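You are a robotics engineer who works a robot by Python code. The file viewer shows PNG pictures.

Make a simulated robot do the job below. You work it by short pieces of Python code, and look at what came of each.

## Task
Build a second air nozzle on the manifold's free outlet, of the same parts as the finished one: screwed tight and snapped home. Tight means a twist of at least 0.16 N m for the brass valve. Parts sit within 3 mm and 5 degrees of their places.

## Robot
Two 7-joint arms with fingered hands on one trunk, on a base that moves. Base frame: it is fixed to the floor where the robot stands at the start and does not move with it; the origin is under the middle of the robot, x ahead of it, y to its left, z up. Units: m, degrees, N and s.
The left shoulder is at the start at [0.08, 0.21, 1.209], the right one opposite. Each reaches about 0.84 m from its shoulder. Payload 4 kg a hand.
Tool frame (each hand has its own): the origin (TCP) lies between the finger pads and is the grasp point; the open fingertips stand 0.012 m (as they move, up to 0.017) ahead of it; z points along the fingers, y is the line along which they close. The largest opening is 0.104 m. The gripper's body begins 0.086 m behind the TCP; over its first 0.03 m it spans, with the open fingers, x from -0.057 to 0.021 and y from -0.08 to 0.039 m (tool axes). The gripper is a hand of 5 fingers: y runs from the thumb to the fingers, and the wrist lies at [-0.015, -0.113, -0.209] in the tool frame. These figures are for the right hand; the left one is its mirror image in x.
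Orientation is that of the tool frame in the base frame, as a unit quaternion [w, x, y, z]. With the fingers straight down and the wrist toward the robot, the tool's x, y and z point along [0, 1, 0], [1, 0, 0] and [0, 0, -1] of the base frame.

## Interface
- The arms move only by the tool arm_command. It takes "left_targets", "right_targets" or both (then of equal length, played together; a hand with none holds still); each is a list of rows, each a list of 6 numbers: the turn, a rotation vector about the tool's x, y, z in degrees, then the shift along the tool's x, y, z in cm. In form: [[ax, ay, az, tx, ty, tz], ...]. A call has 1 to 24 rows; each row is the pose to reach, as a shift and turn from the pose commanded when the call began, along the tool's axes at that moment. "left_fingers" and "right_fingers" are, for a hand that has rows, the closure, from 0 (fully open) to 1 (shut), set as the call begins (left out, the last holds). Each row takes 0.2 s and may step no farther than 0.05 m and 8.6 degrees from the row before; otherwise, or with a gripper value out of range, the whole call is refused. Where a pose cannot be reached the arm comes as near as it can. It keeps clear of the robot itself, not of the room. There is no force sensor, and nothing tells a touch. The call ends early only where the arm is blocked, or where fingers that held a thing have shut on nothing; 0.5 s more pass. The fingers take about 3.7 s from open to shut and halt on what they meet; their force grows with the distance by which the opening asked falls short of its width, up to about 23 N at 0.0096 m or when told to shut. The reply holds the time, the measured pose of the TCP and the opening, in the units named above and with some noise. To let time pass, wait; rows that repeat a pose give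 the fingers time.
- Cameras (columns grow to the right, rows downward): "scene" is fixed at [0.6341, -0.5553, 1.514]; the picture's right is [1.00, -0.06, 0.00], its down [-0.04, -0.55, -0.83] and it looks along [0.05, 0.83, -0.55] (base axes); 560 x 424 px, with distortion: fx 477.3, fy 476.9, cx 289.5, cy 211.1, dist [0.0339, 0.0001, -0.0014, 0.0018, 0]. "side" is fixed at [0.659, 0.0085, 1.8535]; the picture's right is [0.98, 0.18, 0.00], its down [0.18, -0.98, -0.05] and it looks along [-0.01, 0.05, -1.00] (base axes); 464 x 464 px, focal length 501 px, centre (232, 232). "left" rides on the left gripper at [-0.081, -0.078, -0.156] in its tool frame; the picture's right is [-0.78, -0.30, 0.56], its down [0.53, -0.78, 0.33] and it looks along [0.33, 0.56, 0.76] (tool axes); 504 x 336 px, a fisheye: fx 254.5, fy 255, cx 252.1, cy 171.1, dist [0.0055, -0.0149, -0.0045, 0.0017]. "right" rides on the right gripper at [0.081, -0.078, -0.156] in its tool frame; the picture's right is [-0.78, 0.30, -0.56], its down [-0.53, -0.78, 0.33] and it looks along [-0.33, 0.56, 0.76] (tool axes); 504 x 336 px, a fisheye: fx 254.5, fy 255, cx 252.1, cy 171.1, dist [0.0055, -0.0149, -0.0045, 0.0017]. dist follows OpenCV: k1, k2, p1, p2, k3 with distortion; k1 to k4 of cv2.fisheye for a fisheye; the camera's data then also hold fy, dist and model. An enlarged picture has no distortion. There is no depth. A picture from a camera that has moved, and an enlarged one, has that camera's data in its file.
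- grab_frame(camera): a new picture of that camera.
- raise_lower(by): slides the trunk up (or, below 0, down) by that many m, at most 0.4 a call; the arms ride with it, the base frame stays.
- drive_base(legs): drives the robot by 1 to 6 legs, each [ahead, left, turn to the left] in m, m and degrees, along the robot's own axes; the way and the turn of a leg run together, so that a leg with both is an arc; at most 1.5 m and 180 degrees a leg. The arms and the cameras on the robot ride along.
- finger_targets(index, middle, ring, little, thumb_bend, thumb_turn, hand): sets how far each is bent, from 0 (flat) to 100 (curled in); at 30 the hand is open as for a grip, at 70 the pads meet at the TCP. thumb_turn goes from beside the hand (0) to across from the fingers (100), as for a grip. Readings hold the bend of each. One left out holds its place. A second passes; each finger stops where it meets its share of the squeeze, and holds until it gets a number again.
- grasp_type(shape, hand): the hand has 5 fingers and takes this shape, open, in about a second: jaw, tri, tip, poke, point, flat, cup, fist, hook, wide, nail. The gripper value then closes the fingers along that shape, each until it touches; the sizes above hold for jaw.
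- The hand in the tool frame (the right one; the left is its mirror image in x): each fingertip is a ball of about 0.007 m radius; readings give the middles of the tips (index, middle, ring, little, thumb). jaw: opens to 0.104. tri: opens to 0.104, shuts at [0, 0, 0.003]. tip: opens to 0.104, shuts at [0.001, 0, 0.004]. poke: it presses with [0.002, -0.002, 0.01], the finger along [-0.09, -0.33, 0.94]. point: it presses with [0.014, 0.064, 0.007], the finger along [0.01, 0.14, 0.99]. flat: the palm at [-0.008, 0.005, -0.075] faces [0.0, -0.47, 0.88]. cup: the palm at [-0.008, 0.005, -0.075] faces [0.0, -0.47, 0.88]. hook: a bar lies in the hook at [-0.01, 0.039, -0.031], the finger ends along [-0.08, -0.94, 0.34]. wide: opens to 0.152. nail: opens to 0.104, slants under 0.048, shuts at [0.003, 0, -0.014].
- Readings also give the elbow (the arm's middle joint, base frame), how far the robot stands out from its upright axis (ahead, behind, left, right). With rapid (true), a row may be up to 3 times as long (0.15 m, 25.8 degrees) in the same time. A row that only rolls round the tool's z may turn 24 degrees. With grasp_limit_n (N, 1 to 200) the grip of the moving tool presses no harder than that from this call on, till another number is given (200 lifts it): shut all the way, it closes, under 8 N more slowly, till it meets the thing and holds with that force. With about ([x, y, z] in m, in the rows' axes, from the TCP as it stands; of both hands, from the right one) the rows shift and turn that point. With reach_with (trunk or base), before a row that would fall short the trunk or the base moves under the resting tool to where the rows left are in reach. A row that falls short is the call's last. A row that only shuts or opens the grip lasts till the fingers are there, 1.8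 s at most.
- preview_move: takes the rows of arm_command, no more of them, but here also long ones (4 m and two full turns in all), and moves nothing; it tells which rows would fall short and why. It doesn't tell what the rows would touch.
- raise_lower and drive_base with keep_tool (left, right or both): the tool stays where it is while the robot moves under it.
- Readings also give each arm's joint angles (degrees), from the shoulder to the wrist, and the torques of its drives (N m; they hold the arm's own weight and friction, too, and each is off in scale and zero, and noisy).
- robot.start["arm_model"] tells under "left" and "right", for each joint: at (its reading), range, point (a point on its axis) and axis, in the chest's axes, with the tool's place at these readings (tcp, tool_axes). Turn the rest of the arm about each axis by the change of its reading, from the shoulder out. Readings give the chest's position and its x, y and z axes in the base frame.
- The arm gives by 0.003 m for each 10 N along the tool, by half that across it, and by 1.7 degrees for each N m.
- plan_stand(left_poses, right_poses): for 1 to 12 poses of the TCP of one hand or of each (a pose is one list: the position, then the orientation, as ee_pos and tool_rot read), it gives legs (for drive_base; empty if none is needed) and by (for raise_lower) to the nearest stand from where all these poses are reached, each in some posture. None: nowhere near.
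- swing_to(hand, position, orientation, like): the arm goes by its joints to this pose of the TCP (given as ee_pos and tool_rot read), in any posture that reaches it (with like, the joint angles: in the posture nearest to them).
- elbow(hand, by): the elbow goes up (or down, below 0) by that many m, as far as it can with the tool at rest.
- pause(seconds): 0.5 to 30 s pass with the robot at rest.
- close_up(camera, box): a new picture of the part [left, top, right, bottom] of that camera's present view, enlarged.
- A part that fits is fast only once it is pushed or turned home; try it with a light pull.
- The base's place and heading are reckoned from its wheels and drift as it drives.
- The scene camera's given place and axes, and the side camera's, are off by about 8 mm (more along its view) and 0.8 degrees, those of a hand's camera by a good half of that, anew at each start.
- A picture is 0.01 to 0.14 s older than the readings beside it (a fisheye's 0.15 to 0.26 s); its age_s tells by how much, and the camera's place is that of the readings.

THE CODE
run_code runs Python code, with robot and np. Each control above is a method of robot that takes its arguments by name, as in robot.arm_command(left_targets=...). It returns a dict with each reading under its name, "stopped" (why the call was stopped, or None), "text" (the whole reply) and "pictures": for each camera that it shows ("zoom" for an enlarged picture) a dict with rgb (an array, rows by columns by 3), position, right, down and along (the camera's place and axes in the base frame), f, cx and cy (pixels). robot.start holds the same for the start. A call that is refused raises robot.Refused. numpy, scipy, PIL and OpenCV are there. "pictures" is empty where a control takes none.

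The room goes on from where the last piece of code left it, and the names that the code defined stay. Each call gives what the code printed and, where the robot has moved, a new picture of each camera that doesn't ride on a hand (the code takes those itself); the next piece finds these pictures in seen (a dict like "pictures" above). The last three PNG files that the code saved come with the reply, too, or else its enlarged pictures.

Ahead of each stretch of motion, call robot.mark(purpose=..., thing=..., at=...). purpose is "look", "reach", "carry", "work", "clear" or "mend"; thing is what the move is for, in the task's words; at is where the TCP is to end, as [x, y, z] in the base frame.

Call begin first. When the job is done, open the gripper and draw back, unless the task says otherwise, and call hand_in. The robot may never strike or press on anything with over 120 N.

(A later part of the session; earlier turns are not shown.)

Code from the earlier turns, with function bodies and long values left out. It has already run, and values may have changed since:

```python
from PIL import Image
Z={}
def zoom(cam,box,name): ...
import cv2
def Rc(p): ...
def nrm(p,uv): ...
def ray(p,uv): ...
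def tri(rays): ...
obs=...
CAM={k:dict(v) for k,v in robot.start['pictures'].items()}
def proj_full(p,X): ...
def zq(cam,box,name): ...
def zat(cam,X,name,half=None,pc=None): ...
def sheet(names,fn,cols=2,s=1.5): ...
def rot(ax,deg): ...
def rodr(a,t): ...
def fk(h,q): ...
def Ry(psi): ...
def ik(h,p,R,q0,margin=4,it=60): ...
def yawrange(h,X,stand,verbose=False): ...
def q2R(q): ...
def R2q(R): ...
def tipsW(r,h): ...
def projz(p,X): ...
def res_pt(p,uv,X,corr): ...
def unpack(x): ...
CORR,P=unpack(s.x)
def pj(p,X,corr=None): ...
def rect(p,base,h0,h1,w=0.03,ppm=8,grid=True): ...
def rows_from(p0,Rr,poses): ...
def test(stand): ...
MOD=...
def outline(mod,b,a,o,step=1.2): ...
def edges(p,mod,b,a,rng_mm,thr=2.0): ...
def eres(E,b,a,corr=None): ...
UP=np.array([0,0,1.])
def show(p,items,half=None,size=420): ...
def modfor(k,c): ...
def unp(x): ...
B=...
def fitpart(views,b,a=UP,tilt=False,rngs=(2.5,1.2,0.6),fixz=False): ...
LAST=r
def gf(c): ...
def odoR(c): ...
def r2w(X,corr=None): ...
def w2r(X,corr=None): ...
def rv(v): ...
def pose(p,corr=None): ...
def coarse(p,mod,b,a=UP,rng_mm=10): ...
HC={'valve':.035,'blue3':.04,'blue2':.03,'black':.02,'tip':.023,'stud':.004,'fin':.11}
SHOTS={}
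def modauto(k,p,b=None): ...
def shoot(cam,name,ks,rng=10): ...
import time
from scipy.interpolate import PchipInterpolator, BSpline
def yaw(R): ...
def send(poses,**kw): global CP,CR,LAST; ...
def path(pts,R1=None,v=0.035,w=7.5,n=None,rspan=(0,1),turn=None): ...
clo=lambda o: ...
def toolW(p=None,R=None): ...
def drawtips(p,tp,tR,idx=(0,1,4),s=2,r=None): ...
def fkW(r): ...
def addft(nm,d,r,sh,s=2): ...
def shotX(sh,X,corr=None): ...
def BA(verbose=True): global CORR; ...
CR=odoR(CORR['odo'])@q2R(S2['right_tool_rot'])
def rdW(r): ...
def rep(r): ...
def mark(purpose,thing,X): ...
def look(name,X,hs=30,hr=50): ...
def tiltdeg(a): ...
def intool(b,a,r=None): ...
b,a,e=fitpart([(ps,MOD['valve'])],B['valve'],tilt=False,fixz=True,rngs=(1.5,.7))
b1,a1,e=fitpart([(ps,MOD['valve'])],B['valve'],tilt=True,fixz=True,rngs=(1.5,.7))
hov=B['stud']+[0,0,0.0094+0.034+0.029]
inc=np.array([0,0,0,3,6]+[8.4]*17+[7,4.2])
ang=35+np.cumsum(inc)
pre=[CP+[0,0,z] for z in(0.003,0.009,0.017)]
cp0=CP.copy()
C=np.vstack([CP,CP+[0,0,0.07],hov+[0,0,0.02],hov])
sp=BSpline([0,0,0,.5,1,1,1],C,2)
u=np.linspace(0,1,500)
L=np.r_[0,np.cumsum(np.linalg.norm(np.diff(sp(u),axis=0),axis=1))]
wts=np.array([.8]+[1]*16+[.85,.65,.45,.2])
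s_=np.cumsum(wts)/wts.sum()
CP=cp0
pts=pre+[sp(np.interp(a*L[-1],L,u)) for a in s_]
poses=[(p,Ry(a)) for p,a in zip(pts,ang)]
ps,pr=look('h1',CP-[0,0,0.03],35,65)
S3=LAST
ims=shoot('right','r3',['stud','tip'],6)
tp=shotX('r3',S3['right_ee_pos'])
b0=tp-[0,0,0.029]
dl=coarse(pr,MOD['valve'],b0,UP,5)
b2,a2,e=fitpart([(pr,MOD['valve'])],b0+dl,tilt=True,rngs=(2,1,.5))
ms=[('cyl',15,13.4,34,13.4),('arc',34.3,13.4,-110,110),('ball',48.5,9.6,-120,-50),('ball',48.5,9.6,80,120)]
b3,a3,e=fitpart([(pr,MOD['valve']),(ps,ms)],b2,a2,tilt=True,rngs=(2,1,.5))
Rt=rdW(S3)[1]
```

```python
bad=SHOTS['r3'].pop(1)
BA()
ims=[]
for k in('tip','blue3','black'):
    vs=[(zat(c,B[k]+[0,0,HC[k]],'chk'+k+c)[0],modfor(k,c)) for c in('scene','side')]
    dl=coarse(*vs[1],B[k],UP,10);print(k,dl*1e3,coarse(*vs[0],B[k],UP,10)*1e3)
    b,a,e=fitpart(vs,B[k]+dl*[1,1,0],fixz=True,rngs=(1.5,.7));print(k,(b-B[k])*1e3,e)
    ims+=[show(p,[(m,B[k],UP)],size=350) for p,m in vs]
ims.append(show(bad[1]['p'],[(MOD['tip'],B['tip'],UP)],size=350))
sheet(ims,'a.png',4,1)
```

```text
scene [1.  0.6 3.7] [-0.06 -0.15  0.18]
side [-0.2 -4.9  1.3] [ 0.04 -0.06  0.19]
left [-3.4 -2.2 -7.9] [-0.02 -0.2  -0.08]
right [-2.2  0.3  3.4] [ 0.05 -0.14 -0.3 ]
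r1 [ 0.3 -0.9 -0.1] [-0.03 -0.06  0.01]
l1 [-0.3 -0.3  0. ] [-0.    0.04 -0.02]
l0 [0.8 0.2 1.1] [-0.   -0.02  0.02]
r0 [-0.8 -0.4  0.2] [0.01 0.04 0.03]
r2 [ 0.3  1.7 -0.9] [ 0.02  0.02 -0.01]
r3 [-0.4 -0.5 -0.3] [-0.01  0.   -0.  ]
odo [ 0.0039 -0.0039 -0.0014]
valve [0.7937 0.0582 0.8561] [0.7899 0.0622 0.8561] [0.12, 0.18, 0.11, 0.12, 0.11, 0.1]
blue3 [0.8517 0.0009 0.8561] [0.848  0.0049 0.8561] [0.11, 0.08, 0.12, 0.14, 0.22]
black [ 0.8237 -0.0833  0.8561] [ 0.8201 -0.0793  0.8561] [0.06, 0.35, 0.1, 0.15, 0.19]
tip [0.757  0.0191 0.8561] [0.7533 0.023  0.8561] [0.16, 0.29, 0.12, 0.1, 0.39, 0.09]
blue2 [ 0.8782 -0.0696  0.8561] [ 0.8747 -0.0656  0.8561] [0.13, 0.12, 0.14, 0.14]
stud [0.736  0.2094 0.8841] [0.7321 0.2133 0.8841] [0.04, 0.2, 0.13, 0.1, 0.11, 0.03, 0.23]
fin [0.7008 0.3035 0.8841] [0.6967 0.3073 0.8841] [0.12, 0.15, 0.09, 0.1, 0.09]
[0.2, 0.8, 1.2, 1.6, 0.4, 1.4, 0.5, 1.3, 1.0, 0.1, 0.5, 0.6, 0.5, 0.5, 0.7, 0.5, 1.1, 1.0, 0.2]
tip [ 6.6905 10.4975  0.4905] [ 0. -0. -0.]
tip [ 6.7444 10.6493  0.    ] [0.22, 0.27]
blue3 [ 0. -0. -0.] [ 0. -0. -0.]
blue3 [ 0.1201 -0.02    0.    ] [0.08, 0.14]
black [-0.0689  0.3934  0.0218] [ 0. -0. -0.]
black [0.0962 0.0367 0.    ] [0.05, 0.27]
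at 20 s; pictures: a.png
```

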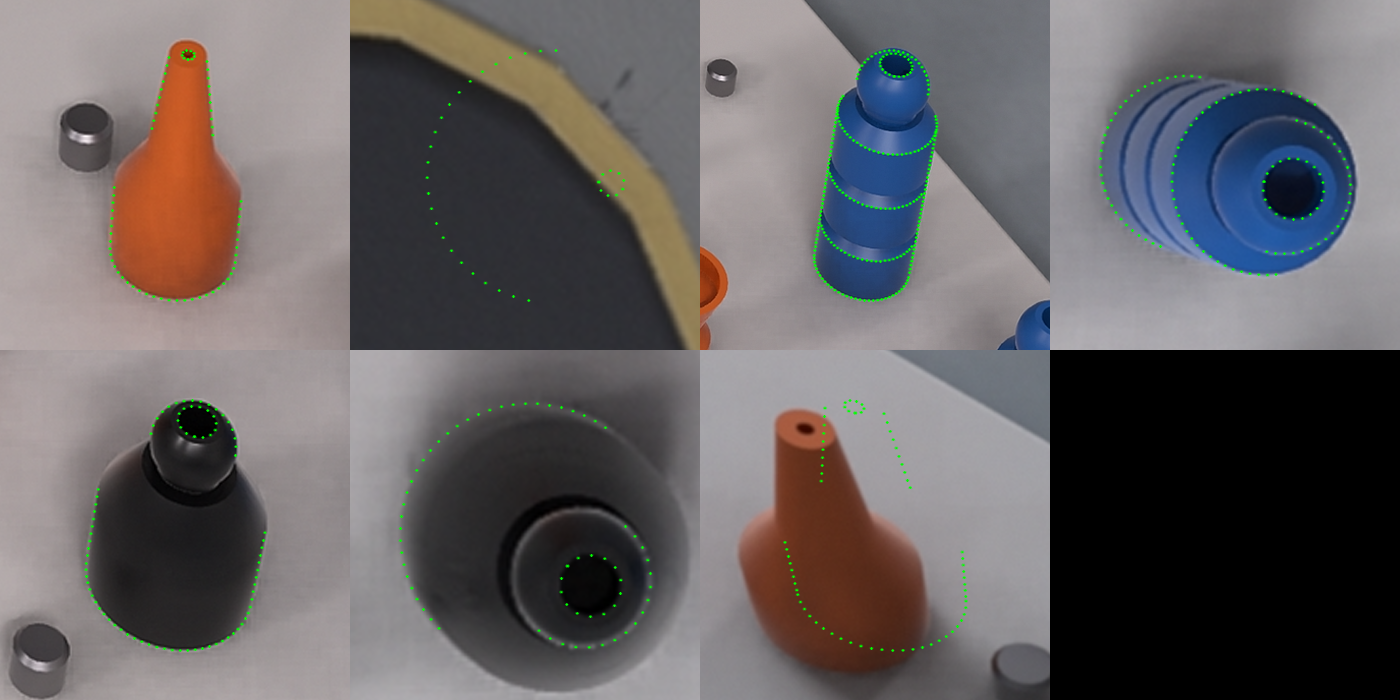

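```python
time.sleep(0.5)
ps2,pr2=look('h2',CP-[0,0,0.03],35,65)
for a_,b_ in((ps,ps2),(pr,pr2)):
    print({k:v for k,v in a_.items() if k not in('rgb','sm','R')});print({k:v for k,v in b_.items() if k not in('rgb','sm','R')})
sheet([cv2.addWeighted(ps['rgb'],.5,255-ps2['rgb'],.5,0),cv2.addWeighted(pr['rgb'],.5,255-pr2['rgb'],.5,0)],'a.png',2,1.4)
for k,o_ in obs.items():
    rs=[]
    for n,uv in o_.items():
        p=Z[n]
        if p['cam'] in('left','right'):p['shot']=p['cam'][0]+'0'
        o,R=pose(p);d=R@nrm(p,uv);rs.append((o,d/np.linalg.norm(d)))
    P[k]=tri(rs)[0]
pc=CAM['right'];o,R=pose(pc);im=cv2.resize(pc['rgb'],None,fx=3,fy=3,interpolation=cv2.INTER_CUBIC)
for k,X in P.items():
    uv=proj_full(pc,pc['position']+pc['R']@(R.T@(X-o)))[0]*3+1
    cv2.drawMarker(im,(int(uv[0]),int(uv[1])),(0,255,0),cv2.MARKER_CROSS,9,1)
Image.fromarray(im).save('b.png');print(S3['text'])
```

```text
{'position': array([ 0.6342, -0.5553,  1.514 ]), 'right': array([ 0.998 , -0.0635,  0.    ]), 'down': array([-0.0351, -0.5526, -0.8327]), 'along': array([ 0.0529,  0.831 , -0.5537]), 'f': 2859.7, 'cx': 121.5, 'cy': 24.5, 'age_s': 0.058, 'cam': 'scene'}
{'position': array([ 0.6342, -0.5553,  1.514 ]), 'right': array([ 0.998 , -0.0635,  0.    ]), 'down': array([-0.0351, -0.5526, -0.8327]), 'along': array([ 0.0529,  0.831 , -0.5537]), 'f': 2859.7, 'cx': 121.5, 'cy': 24.5, 'age_s': 0.058, 'cam': 'scene'}
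{'position': array([0.8316, 0.1612, 1.1144]), 'right': array([-0.5215,  0.645 ,  0.5586]), 'down': array([ 0.5676,  0.7511, -0.3373]), 'along': array([-0.637 ,  0.1412, -0.7578]), 'f': 883.2, 'cx': 333.1, 'cy': 39.8, 'age_s': 0.215, 'cam': 'right', 'ep': 1, 'shot': 'r3'}
{'position': array([0.8316, 0.1612, 1.1144]), 'right': array([-0.5215,  0.645 ,  0.5586]), 'down': array([ 0.5676,  0.7511, -0.3373]), 'along': array([-0.637 ,  0.1412, -0.7578]), 'f': 881.6, 'cx': 333.2, 'cy': 36.1, 'age_s': 0.215, 'cam': 'right', 'ep': 1}
t: 20.2
left_ee_pos: [0.6762, 0.5451, 1.3199]
left_tool_rot: [-0.001, 0.57, 0.822, -0.001]
left_opening: 0.1037
left_shape: jaw
left_bend: [30.0, 30.0, 30.0, 30.0, 30.0, 97.0]
left_fingertips: [[-0.0062, 0.0574, 0.0031], [0.0107, 0.0596, 0.0043], [0.0279, 0.06, 0.0009], [0.0436, 0.0567, -0.0188], [-0.0007, -0.0593, 0.0014]]
left_joint angles: [38.4, 89.2, -36.7, 86.8, 56.9, -112.5, 27.5]
left_joint torques: [0.11, 15.09, 2.66, -0.1, -0.23, 0.83, 0.26]
left_elbow: [0.4062, 0.6105, 1.2892]
right_ee_pos: [0.7326, 0.2123, 0.9582]
right_tool_rot: [0.003, 0.81, -0.586, -0.001]
right_opening: 0.0187
right_shape: tri
right_bend: [63.0, 63.0, 100.0, 100.0, 62.0, 100.0]
right_fingertips: [[0.008, 0.0161, 0.0041], [-0.0091, 0.0164, 0.0032], [-0.0254, -0.0046, -0.0663], [-0.037, -0.0045, -0.0712], [-0.0001, -0.0168, 0.0011]]
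right_joint angles: [6.5, 68.1, -75.5, 43.7, 88.3, -112.7, -138.5]
right_joint torques: [0.15, 15.0, 3.35, 2.11, 0.58, -0.83, 0.02]
right_elbow: [0.6832, -0.0009, 1.1906]
right joints allow a turn about the tool's z of: [230.0, -40.0]
trunk travel left (down, up): [-0.684, 0.156]
robot x, y, heading: [0.257, 0.1222, 20.7]
stands out: [0.649, 0.27, 0.483, 0.333]
chest position: [0.2657, 0.1252, 1.3104]
chest axes: [[0.9369, 0.3497, -0.0033], [-0.3497, 0.9369, -0.0008], [0.0028, 0.0019, 1.0]]
at 20 s; pictures: a.png, b.png
```

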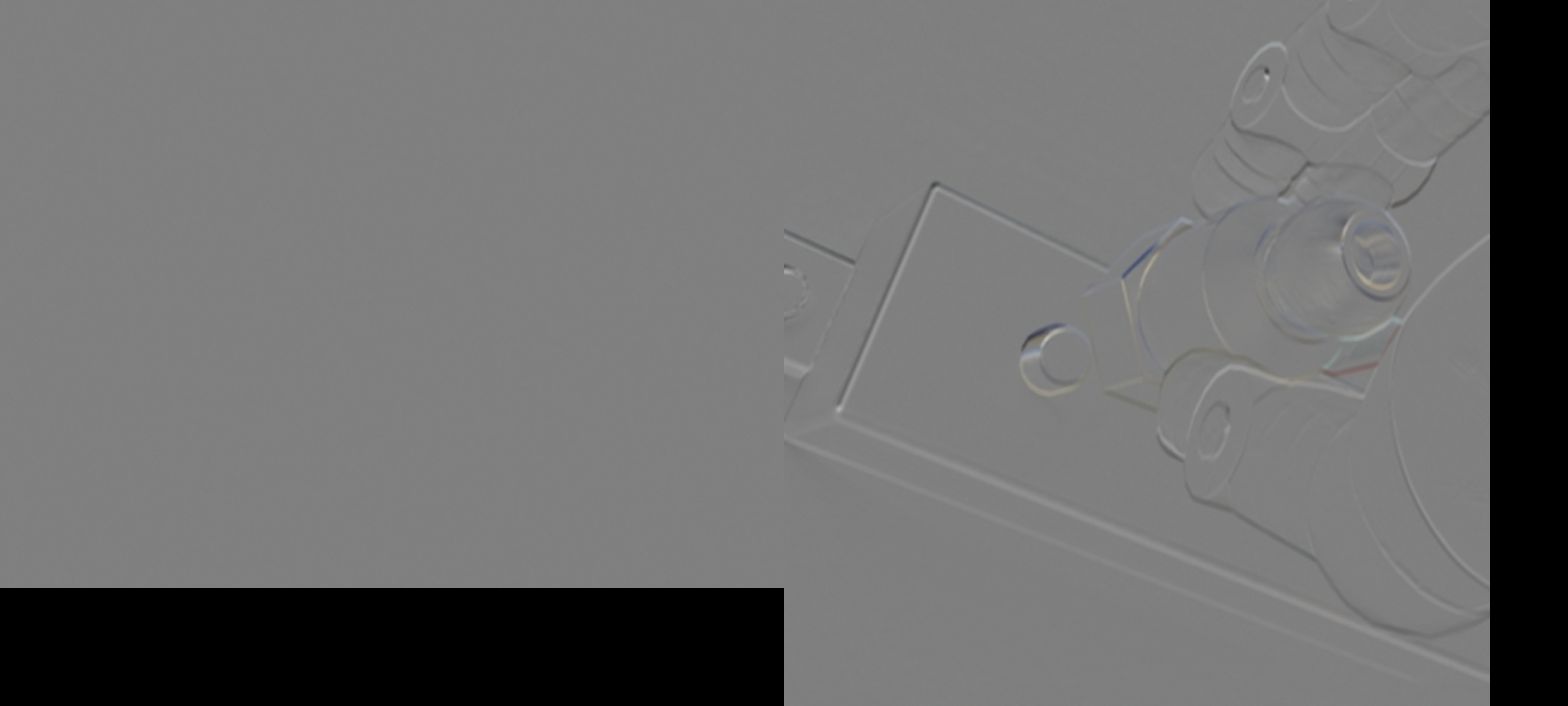

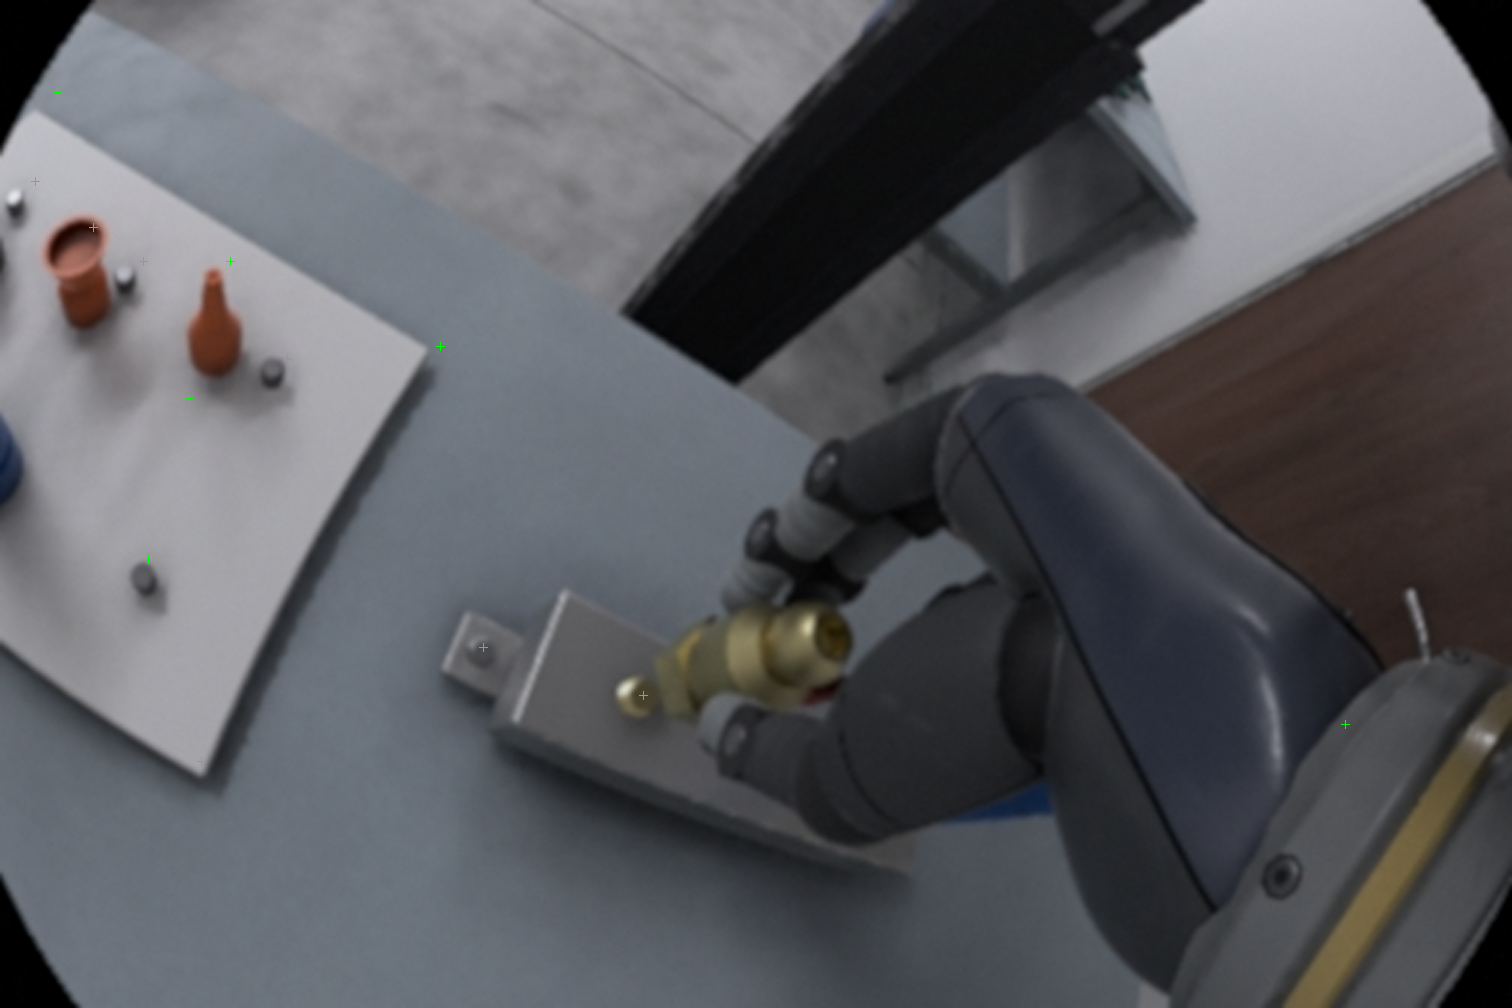

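```python
def settle():
    global LAST
    LAST=robot.pause(seconds=0.5);rep(LAST)
settle();S3=LAST
ims=shoot('right','r3',['stud','tip'],9)
ps,pr=look('h1',CP-[0,0,0.03],35,65)
sheet(ims+[cv2.addWeighted(ps['rgb'],.5,255-ps2['rgb'],.5,0)],'b.png',3,1)
```

```text
t 20.7 stop None cmd [0.736  0.2094 0.9564] err mm [ 0.7 -1.2  1.9] fk err [-0.5 -3.1  3.5] rot err [-0.19  0.13  0.06] yaw -161.9 open 0.0187
  q [6.6, 68.0, -75.5, 43.8, 88.3, -112.7, -138.4] tau [-0.29, 14.11, 3.74, 2.22, 0.67, -0.76, 0.08] elbow [0.681, 0.0005, 1.1915] chest z 1.3104
  bend [63.0, 63.0, 100.0, 100.0, 62.0, 100.0] tips [[8.0, 16.1, 4.1], [-9.1, 16.4, 3.2], [-0.1, -16.8, 1.1]]
r3 stud [-0.1  1.1  0.4] [0.25]
r3 tip [-0.4  0.6  0.5] [0.11]
at 21 s; pictures: scene, side, b.png
```

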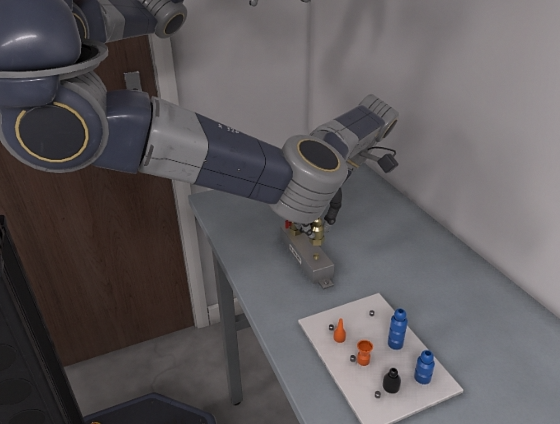

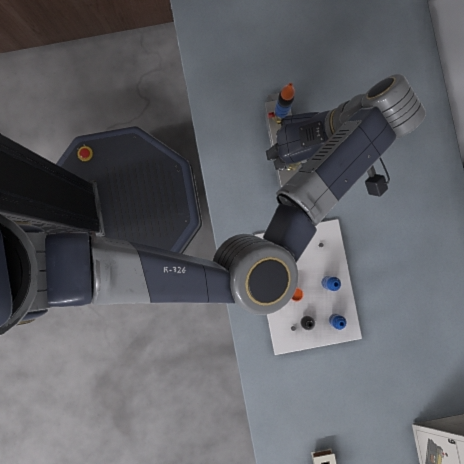

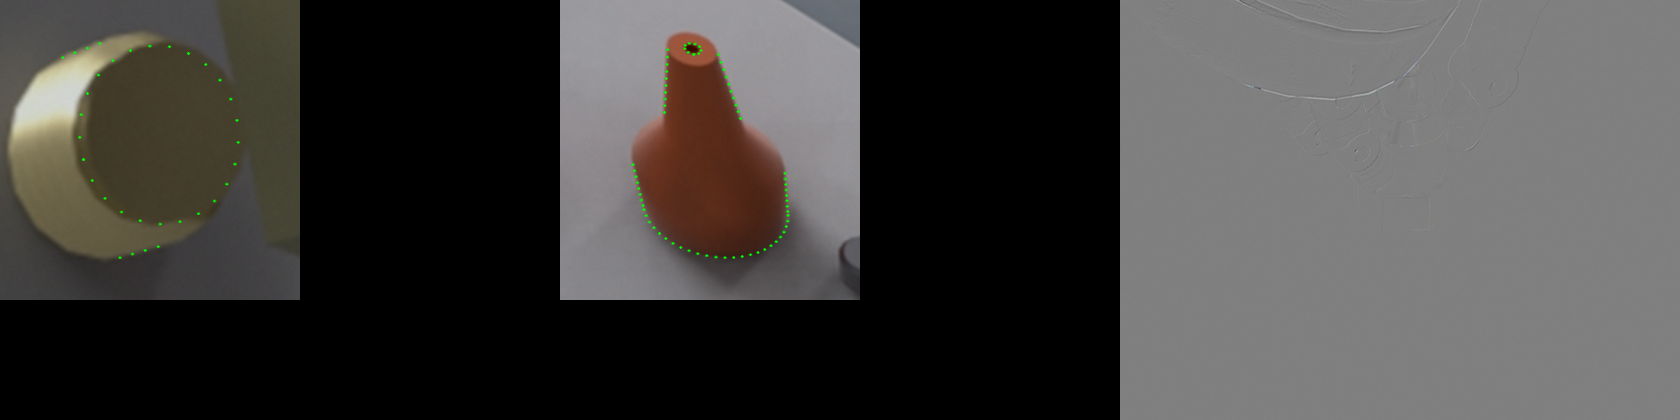

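```python
BA()
pr['shot']='r3'
tp=shotX('r3',S3['right_ee_pos']);print('tcp W',tp,(tp-CP)*1e3)
b0=tp-[0,0,0.029]
dl=coarse(pr,MOD['valve'],b0,UP,5)
b2,a2,e=fitpart([(pr,MOD['valve'])],b0+dl,tilt=True,rngs=(2,1,.5));print('hand',(b2-B['stud'])*1e3,tiltdeg(a2),e)
ms=[('cyl',15,13.4,34,13.4),('arc',34.3,13.4,-110,110),('ball',48.5,9.6,-120,-50),('ball',48.5,9.6,80,120)]
dl=coarse(ps,ms,b2,UP,5);print(dl*1e3)
b3,a3,e=fitpart([(pr,MOD['valve']),(ps,ms)],b2,a2,tilt=True,rngs=(2,1,.5));print('both',(b3-B['stud'])*1e3,tiltdeg(a3),e)
Rt=rdW(S3)[1];print('in tool',Rt.T@(b3-tp)*1e3,Rt.T@a3)
sheet([show(ps,[(ms,b3,a3),(MOD['stud'],B['stud'],UP)],size=700),show(pr,[(MOD['valve'],b3,a3),(MOD['stud'],B['stud'],UP)],size=700)],'a.png',2,1)
```

```text
scene [1.  0.5 3.7] [-0.06 -0.15  0.18]
side [-0.2 -4.8  1.2] [ 0.04 -0.06  0.19]
left [-3.5 -2.2 -7.9] [-0.02 -0.2  -0.08]
right [-2.3  0.2  3.4] [ 0.04 -0.15 -0.31]
r1 [ 0.2 -0.8  0. ] [-0.03 -0.07 -0.01]
l1 [-0.3 -0.1 -0. ] [-0.    0.04 -0.02]
l0 [0.8 0.2 1.2] [-0.   -0.02  0.02]
r0 [-0.8 -0.4  0.4] [0.01 0.03 0.03]
r2 [ 0.2  1.7 -0.8] [ 0.03  0.03 -0.03]
r3 [-0.2 -0.8 -0.8] [ 0.01 -0.01  0.05]
odo [ 0.004  -0.004  -0.0011]
valve [0.7936 0.0582 0.8562] [0.7898 0.0623 0.8562] [0.12, 0.18, 0.12, 0.12, 0.12, 0.1]
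blue3 [0.8516 0.0009 0.8562] [0.8478 0.005  0.8562] [0.11, 0.08, 0.12, 0.14, 0.22]
black [ 0.8237 -0.0833  0.8562] [ 0.8199 -0.0792  0.8562] [0.06, 0.35, 0.1, 0.15, 0.19]
tip [0.757  0.0191 0.8562] [0.7531 0.0231 0.8562] [0.15, 0.29, 0.12, 0.1, 0.38, 0.09, 0.12]
blue2 [ 0.8782 -0.0696  0.8562] [ 0.8745 -0.0655  0.8562] [0.13, 0.12, 0.14, 0.14]
stud [0.736  0.2095 0.8842] [0.732  0.2135 0.8842] [0.05, 0.2, 0.12, 0.1, 0.11, 0.02, 0.17]
fin [0.7008 0.3035 0.8842] [0.6967 0.3075 0.8842] [0.12, 0.15, 0.09, 0.1, 0.09]
[0.2, 0.8, 1.2, 1.6, 0.4, 1.4, 0.5, 1.2, 1.0, 0.2, 0.6, 0.6, 0.5, 0.4, 0.7, 0.5, 1.0, 1.0, 0.2]
tcp W [0.7366 0.2073 0.9575] [ 0.5739 -2.0717  1.123 ]
hand [ 0.4067 -0.0297 45.6116] [ 0.61 -0.6 ] [0.07]
[-1.0669 -0.9329 -1.4938]
both [ 0.1682  0.0158 43.1565] [-0.99  0.39] [0.14, 0.15]
in tool [-2.2358 -0.4104 30.2033] [-0.0095  0.0176 -0.9998]
at 21 s; pictures: a.png
```

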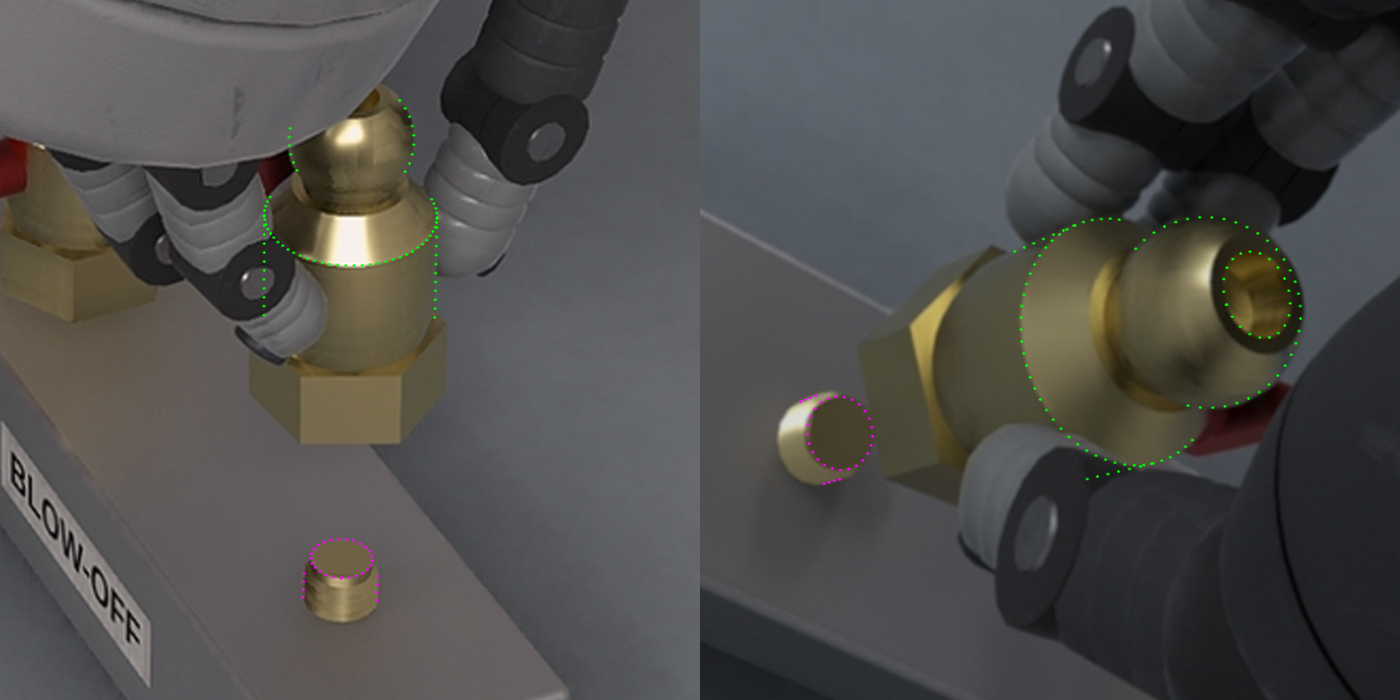

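```python
ZOFF=CP[2]-b3[2];print(ZOFF)
g=np.r_[CP[:2],B['stud'][2]+0.0058+ZOFF]
mark('carry','brass valve',g)
z0=CP[2];dz=z0-g[2]
send([(np.r_[g[:2],z0-dz*f],CR) for f in(.12,.35,.58,.75,.86,.93,.975,1)])
def vscene(name,b0):
    p,_=zat('scene',B['stud']+[0,0,0.025],name,30)
    b,a,e=fitpart([(p,MOD['valve'])],b0+coarse(p,MOD['valve'],b0,UP,4),rngs=(1,.5),fixz=True)
    o=pose(p)[0];c=b+[0,0,.04];d=c-o;t=((B['stud']-o)[:2]@d[:2])/(d[:2]@d[:2]);bb=o+d*t-[0,0,.04]
    print('valve base rel. stud (mm)',((bb-B['stud'])*1e3).round(2),e)
    return p,bb
p,bb=vscene('v1',B['stud']+[0,0,.006])
ps,pr=look('h2',CP-[0,0,0.01],30,55)
sheet([show(p,[(MOD['valve'],bb,UP)],half=210,size=700),cv2.resize(pr['rgb'],(700,700))],'a.png',2,1)
```

```text
0.029086592782132437
t 22.3 stop None cmd [0.736  0.2094 0.919 ] err mm [ 1.6 -0.9  1.9] fk err [-0.6 -2.9  3.6] rot err [-0.21  0.29  0.17] yaw -161.8 open 0.0187
  q [4.3, 65.3, -76.2, 38.5, 86.0, -109.2, -142.4] tau [-0.89, 13.84, 3.43, 1.9, 0.94, -0.36, -0.07] elbow [0.6752, 0.0056, 1.1791] chest z 1.3104
  bend [63.0, 63.0, 100.0, 100.0, 62.0, 100.0] tips [[8.0, 16.1, 4.1], [-9.0, 16.7, 3.2], [0.2, -16.7, 3.3]]
valve base rel. stud (mm) [ 0.05 -0.01  5.62] [0.13]
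at 22 s; pictures: scene, side, a.png
```

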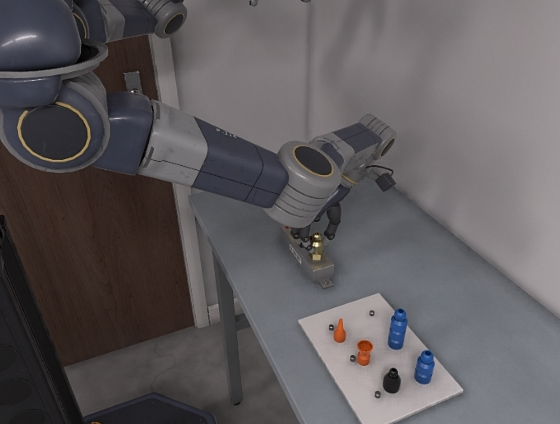

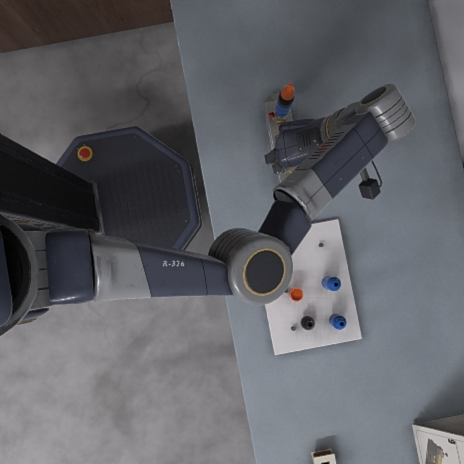

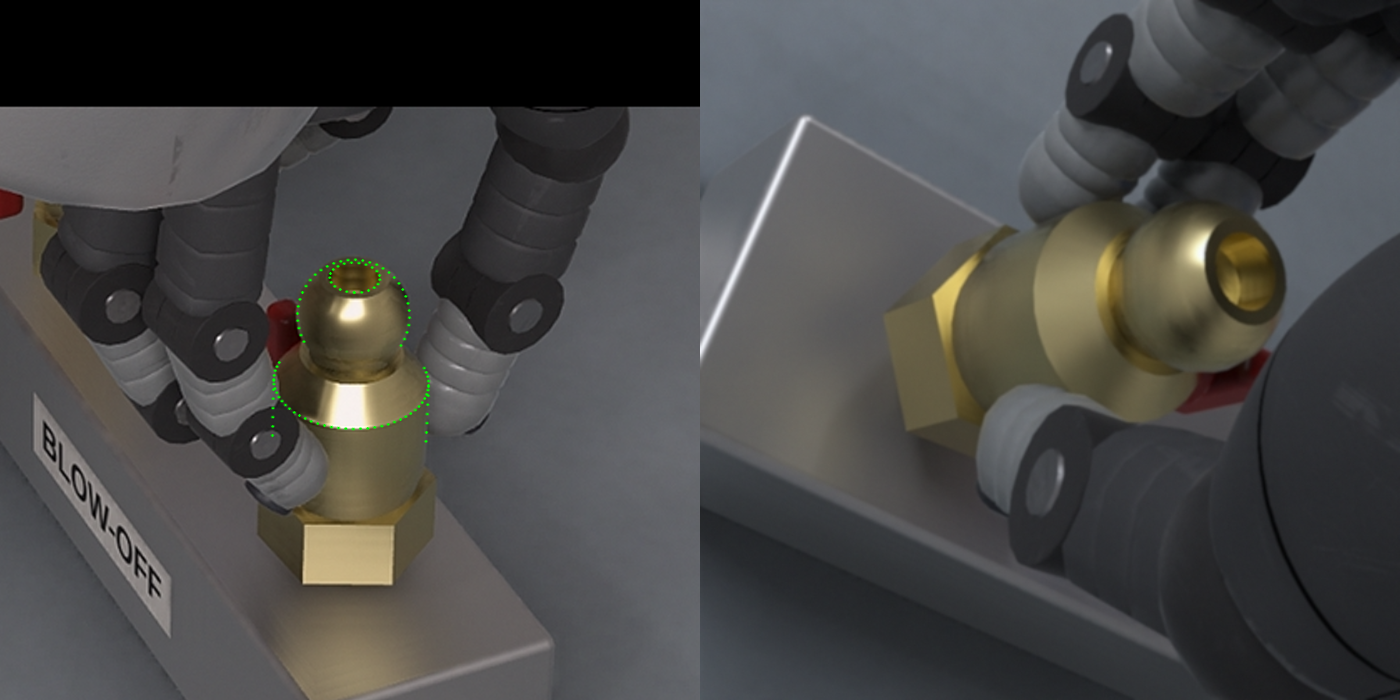

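```python
g=CP-[0,0,0.003];mark('work','brass valve',g)
send([(CP-[0,0,z],CR) for z in(.0015,.003,.003)])
p,bb=vscene('v2',B['stud']+[0,0,.004])
sheet([show(p,[(MOD['valve'],bb,UP)],half=180,size=600)],'a.png',1,1)
```

```text
t 23.0 stop None cmd [0.736  0.2094 0.916 ] err mm [ 1.6 -0.9  4.5] fk err [-1.  -3.5  6.7] rot err [-0.21  0.29  0.17] yaw -161.8 open 0.0188
  q [4.0, 65.4, -76.0, 37.7, 86.0, -109.2, -142.9] tau [-1.37, 12.93, 2.95, 1.79, 0.67, 0.41, -0.12] elbow [0.6742, 0.012, 1.1818] chest z 1.3103
  bend [63.0, 64.0, 100.0, 100.0, 62.0, 100.0] tips [[8.0, 16.1, 4.1], [-9.0, 16.7, 3.2], [0.2, -16.7, 3.3]]
valve base rel. stud (mm) [ 0.08 -0.01  5.58] [0.12]
at 23 s; pictures: scene, side, a.png
```

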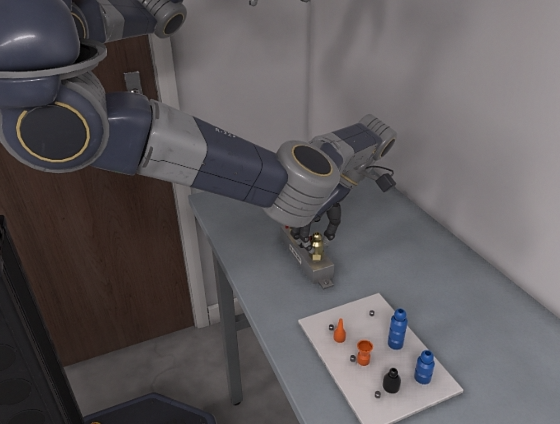

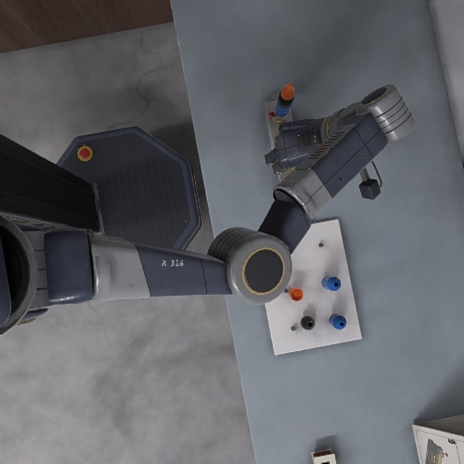

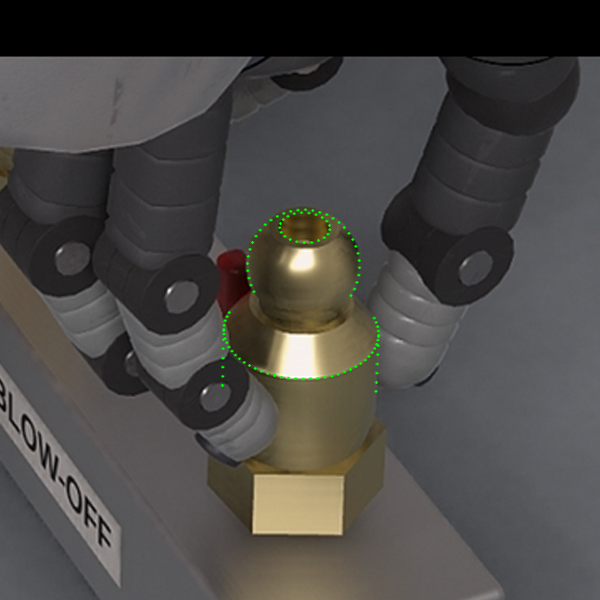

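```python
def ease(n,lin=0.35):
    t=np.arange(1,n+1)/n;return lin*t+(1-lin)*(0.5-0.5*np.cos(np.pi*t))
def trap(n,k=3):
    w=np.minimum(1,np.minimum(np.arange(1,n+1),np.arange(n,0,-1))/k);return np.cumsum(w)/w.sum()
poses=[(CP.copy(),Ry(198-180*f)) for f in trap(19)]
print(robot.preview_move(right_targets=rows_from(CP,CR,poses))['text'])
mark('work','brass valve',CP)
send(poses)
p,bb=vscene('v3',B['stud']+[0,0,.004])
ps,pr=look('h3',CP-[0,0,0.01],30,55)
sheet([show(p,[(MOD['valve'],bb,UP)],half=210,size=700),cv2.resize(pr['rgb'],(700,700))],'a.png',2,1)
```

```text
right hand would fall short: row 19 (row 19: joint 7 at its end (1 is at the shoulder); short by 0.003 m and 139.0 degrees; another posture of the arm reaches the last pose; with reach_with the robot looks for a place from which the rows are in reach)
right fingertips at the last pose, as now bent (base frame): [[0.745, 0.225, 0.913], [0.75, 0.209, 0.914], [0.735, 0.187, 0.983], [0.739, 0.176, 0.988], [0.716, 0.207, 0.914]]
t 27.2 stop None cmd [0.736  0.2094 0.916 ] err mm [ 0.4 -1.1  3.3] fk err [-2.  -2.7  6. ] rot err [0.2  0.28 0.49] yaw 18.5 open 0.0181
  q [35.3, 20.0, -71.0, 101.2, -4.5, -78.8, 41.3] tau [-0.57, 5.53, 1.93, 4.21, -0.5, 0.7, 0.11] elbow [0.4995, -0.088, 1.0248] chest z 1.3093
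  bend [64.0, 64.0, 100.0, 100.0, 62.0, 100.0] tips [[8.1, 15.0, 2.8], [-9.0, 16.7, 3.2], [0.1, -17.9, 3.4]]
valve base rel. stud (mm) [ 0.03 -0.    4.63] [0.08]
at 27 s; pictures: scene, side, a.png
```

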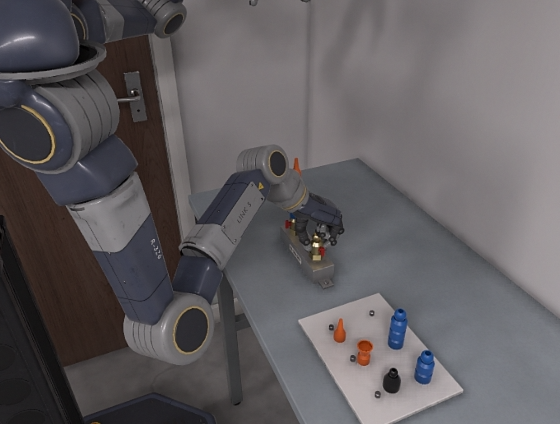

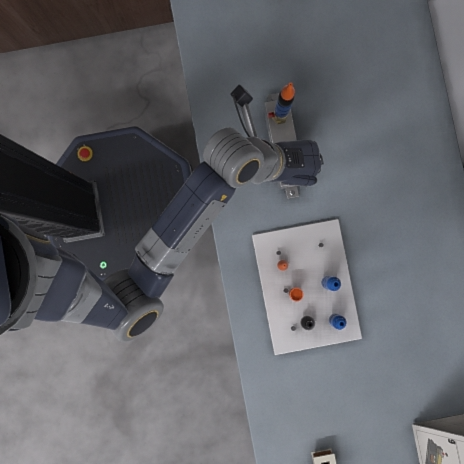

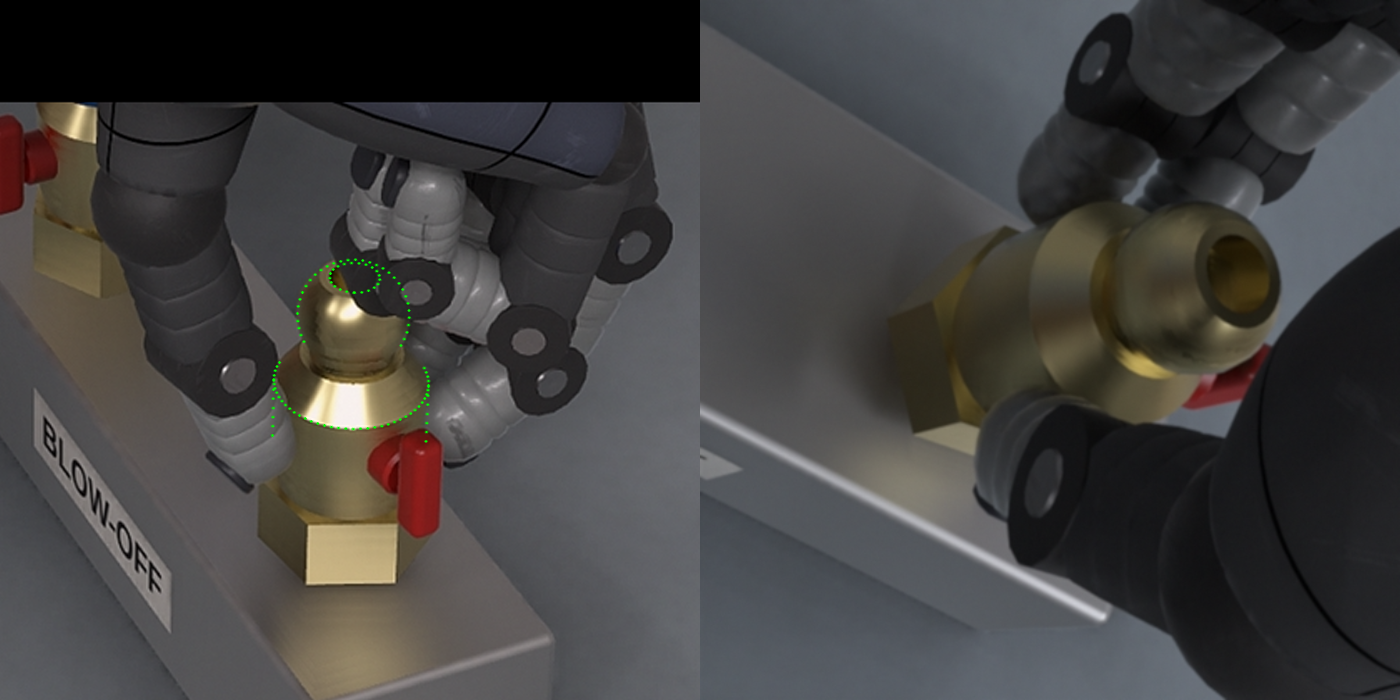

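```python
AX=CP[:2].copy()
def windback(hv,psi=197):
    g=np.r_[AX,B['stud'][2]+hv+0.0285];y0=yaw(CR)%360;c0=CP.copy()
    mark('reach','brass valve',g)
    send([(CP.copy(),CR)],right_fingers=clo(0.036))
    n=int(np.ceil((psi-y0)/12))+2
    r=send([(c0+(g-c0)*f,Ry(y0+(psi-y0)*f)) for f in trap(n)],right_fingers=clo(0.060))
    assert not r['stopped']
    return r
def stroke(psi=18,dz=0.0015,rate=11):
    y0=yaw(CR)%360;c0=CP.copy();g=c0-[0,0,dz];mark('work','brass valve',g)
    n=int(np.ceil((y0-psi)/rate))+2
    r=send([(c0+(g-c0)*f,Ry(y0+(psi-y0)*f)) for f in trap(n)])
    return r
windback(0.0046)
p,bb=vscene('v4',B['stud']+[0,0,.004])
ps,pr=look('h4',CP-[0,0,0.01],30,65)
sheet([show(p,[(MOD['valve'],bb,UP)],half=210,size=700),cv2.resize(pr['rgb'],(700,700))],'a.png',2,1)
```

```text
t 28.7 stop None cmd [0.736  0.2094 0.916 ] err mm [ 1.2 -0.8  1.6] fk err [-1.3 -1.7  2.4] rot err [-0.07 -0.09  0.08] yaw 18.1 open 0.0366
  q [35.1, 19.7, -71.2, 101.0, -5.5, -78.8, 41.9] tau [-0.07, 5.26, 1.84, 5.01, -0.51, 0.68, 0.05] elbow [0.496, -0.0892, 1.0213] chest z 1.3077
  bend [57.0, 56.0, 96.0, 97.0, 56.0, 100.0] tips [[7.9, 24.6, 3.1], [-8.4, 24.9, 4.2], [-0.6, -25.9, 2.4]]
t 32.5 stop None cmd [0.736  0.2094 0.9173] err mm [ 0.8 -0.3  0.5] fk err [-2.  -2.4  2.3] rot err [-0.46  0.34  0.34] yaw -162.7 open 0.0599
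  q [4.3, 65.8, -78.0, 38.0, 88.1, -108.2, -141.9] tau [0.41, 14.35, 2.55, 2.05, 0.5, -0.76, 0.13] elbow [0.6752, 0.0113, 1.1797] chest z 1.3088
  bend [46.0, 47.0, 95.0, 96.0, 48.0, 100.0] tips [[8.0, 36.9, 3.8], [-8.7, 37.3, 3.6], [-0.5, -37.8, 3.1]]
valve base rel. stud (mm) [-0.    0.    4.65] [0.08]
at 33 s; pictures: scene, side, a.png
```

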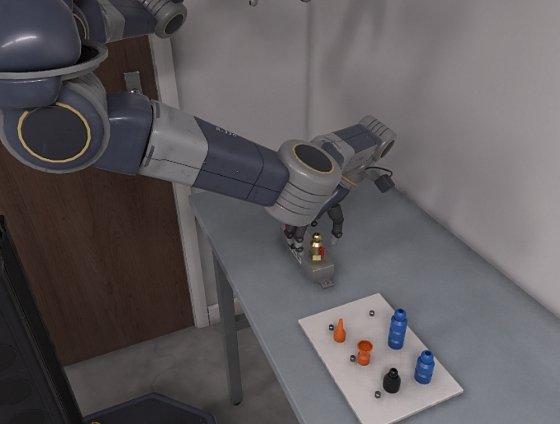

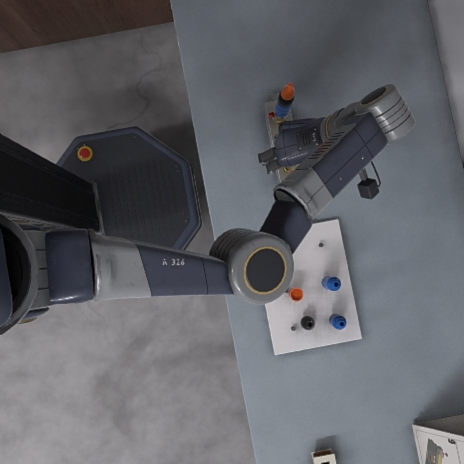

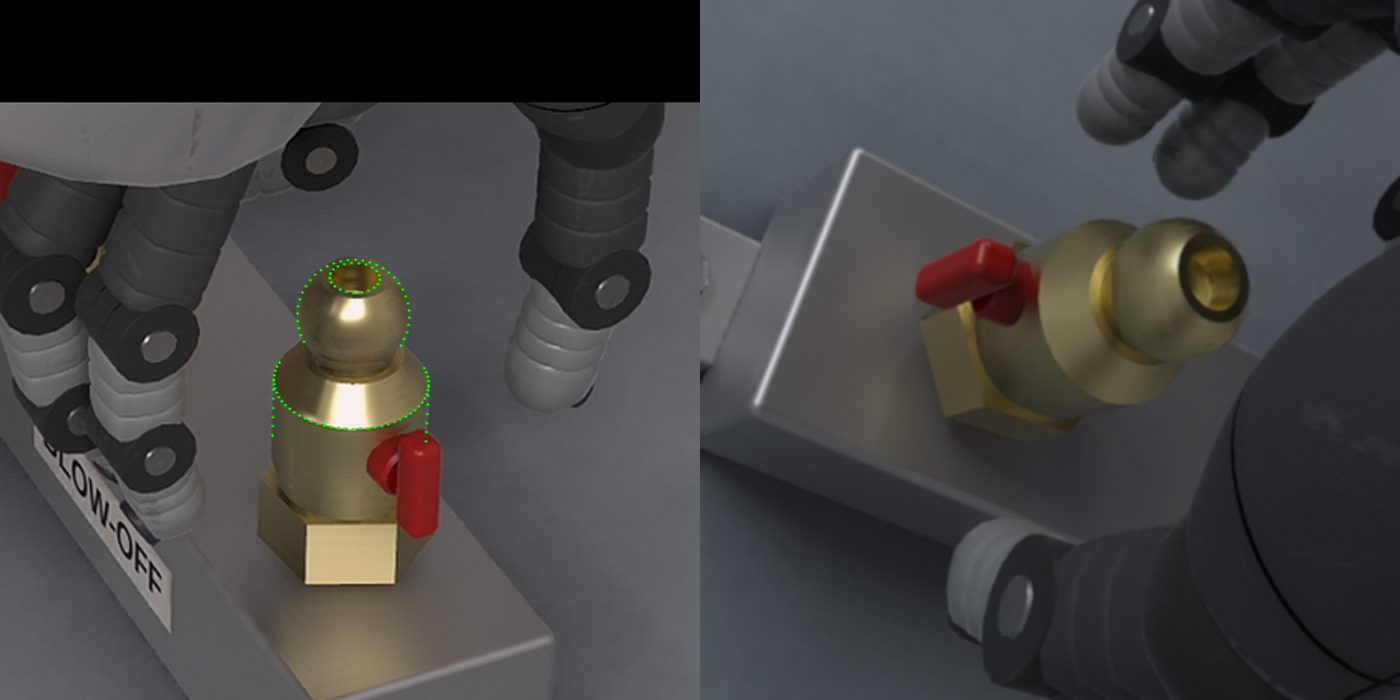

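```python
def chk(tag,h):
    p,bb=vscene('v'+tag,B['stud']+[0,0,h])
    ps,pr=look('h'+tag,CP-[0,0,0.01],30,55)
    sheet([show(p,[(MOD['valve'],bb,UP)],half=210,size=600),cv2.resize(pr['rgb'],(600,600))],'a.png',2,1)
    return bb[2]-B['stud'][2]
send([(CP.copy(),CR)],right_fingers=1.0)
stroke()
hv=chk('5',0.0036)
```

```text
t 34.8 stop None cmd [0.736  0.2094 0.9173] err mm [-0.6  0.2  1.8] fk err [-2.3 -1.9  2.8] rot err [-0.39  0.43  0.18] yaw -162.8 open 0.0165
  q [4.3, 65.8, -77.9, 38.1, 88.1, -108.2, -141.7] tau [0.17, 14.89, 2.81, 1.98, 0.39, -0.74, 0.03] elbow [0.6752, 0.0113, 1.1797] chest z 1.3088
  bend [63.0, 65.0, 98.0, 99.0, 62.0, 100.0] tips [[9.0, 16.6, 4.0], [-9.1, 14.9, 4.5], [-0.2, -17.3, 2.8]]
t 39.0 stop None cmd [0.736  0.2094 0.9158] err mm [ 0.8 -1.3  2.5] fk err [-0.3 -4.3  3.6] rot err [ 0.09 -0.07 -0.34] yaw 17.7 open 0.015
  q [36.4, 20.4, -72.7, 101.1, -4.9, -78.7, 42.9] tau [-1.76, 5.69, 1.99, 6.38, -0.06, 1.19, 0.18] elbow [0.4987, -0.0924, 1.0266] chest z 1.3085
  bend [64.0, 65.0, 100.0, 100.0, 62.0, 100.0] tips [[8.4, 14.9, 4.4], [-9.1, 14.9, 4.5], [-1.3, -19.1, 3.8]]
valve base rel. stud (mm) [ 0.06 -0.01  3.81] [0.12]
at 39 s; pictures: scene, side, a.png
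```

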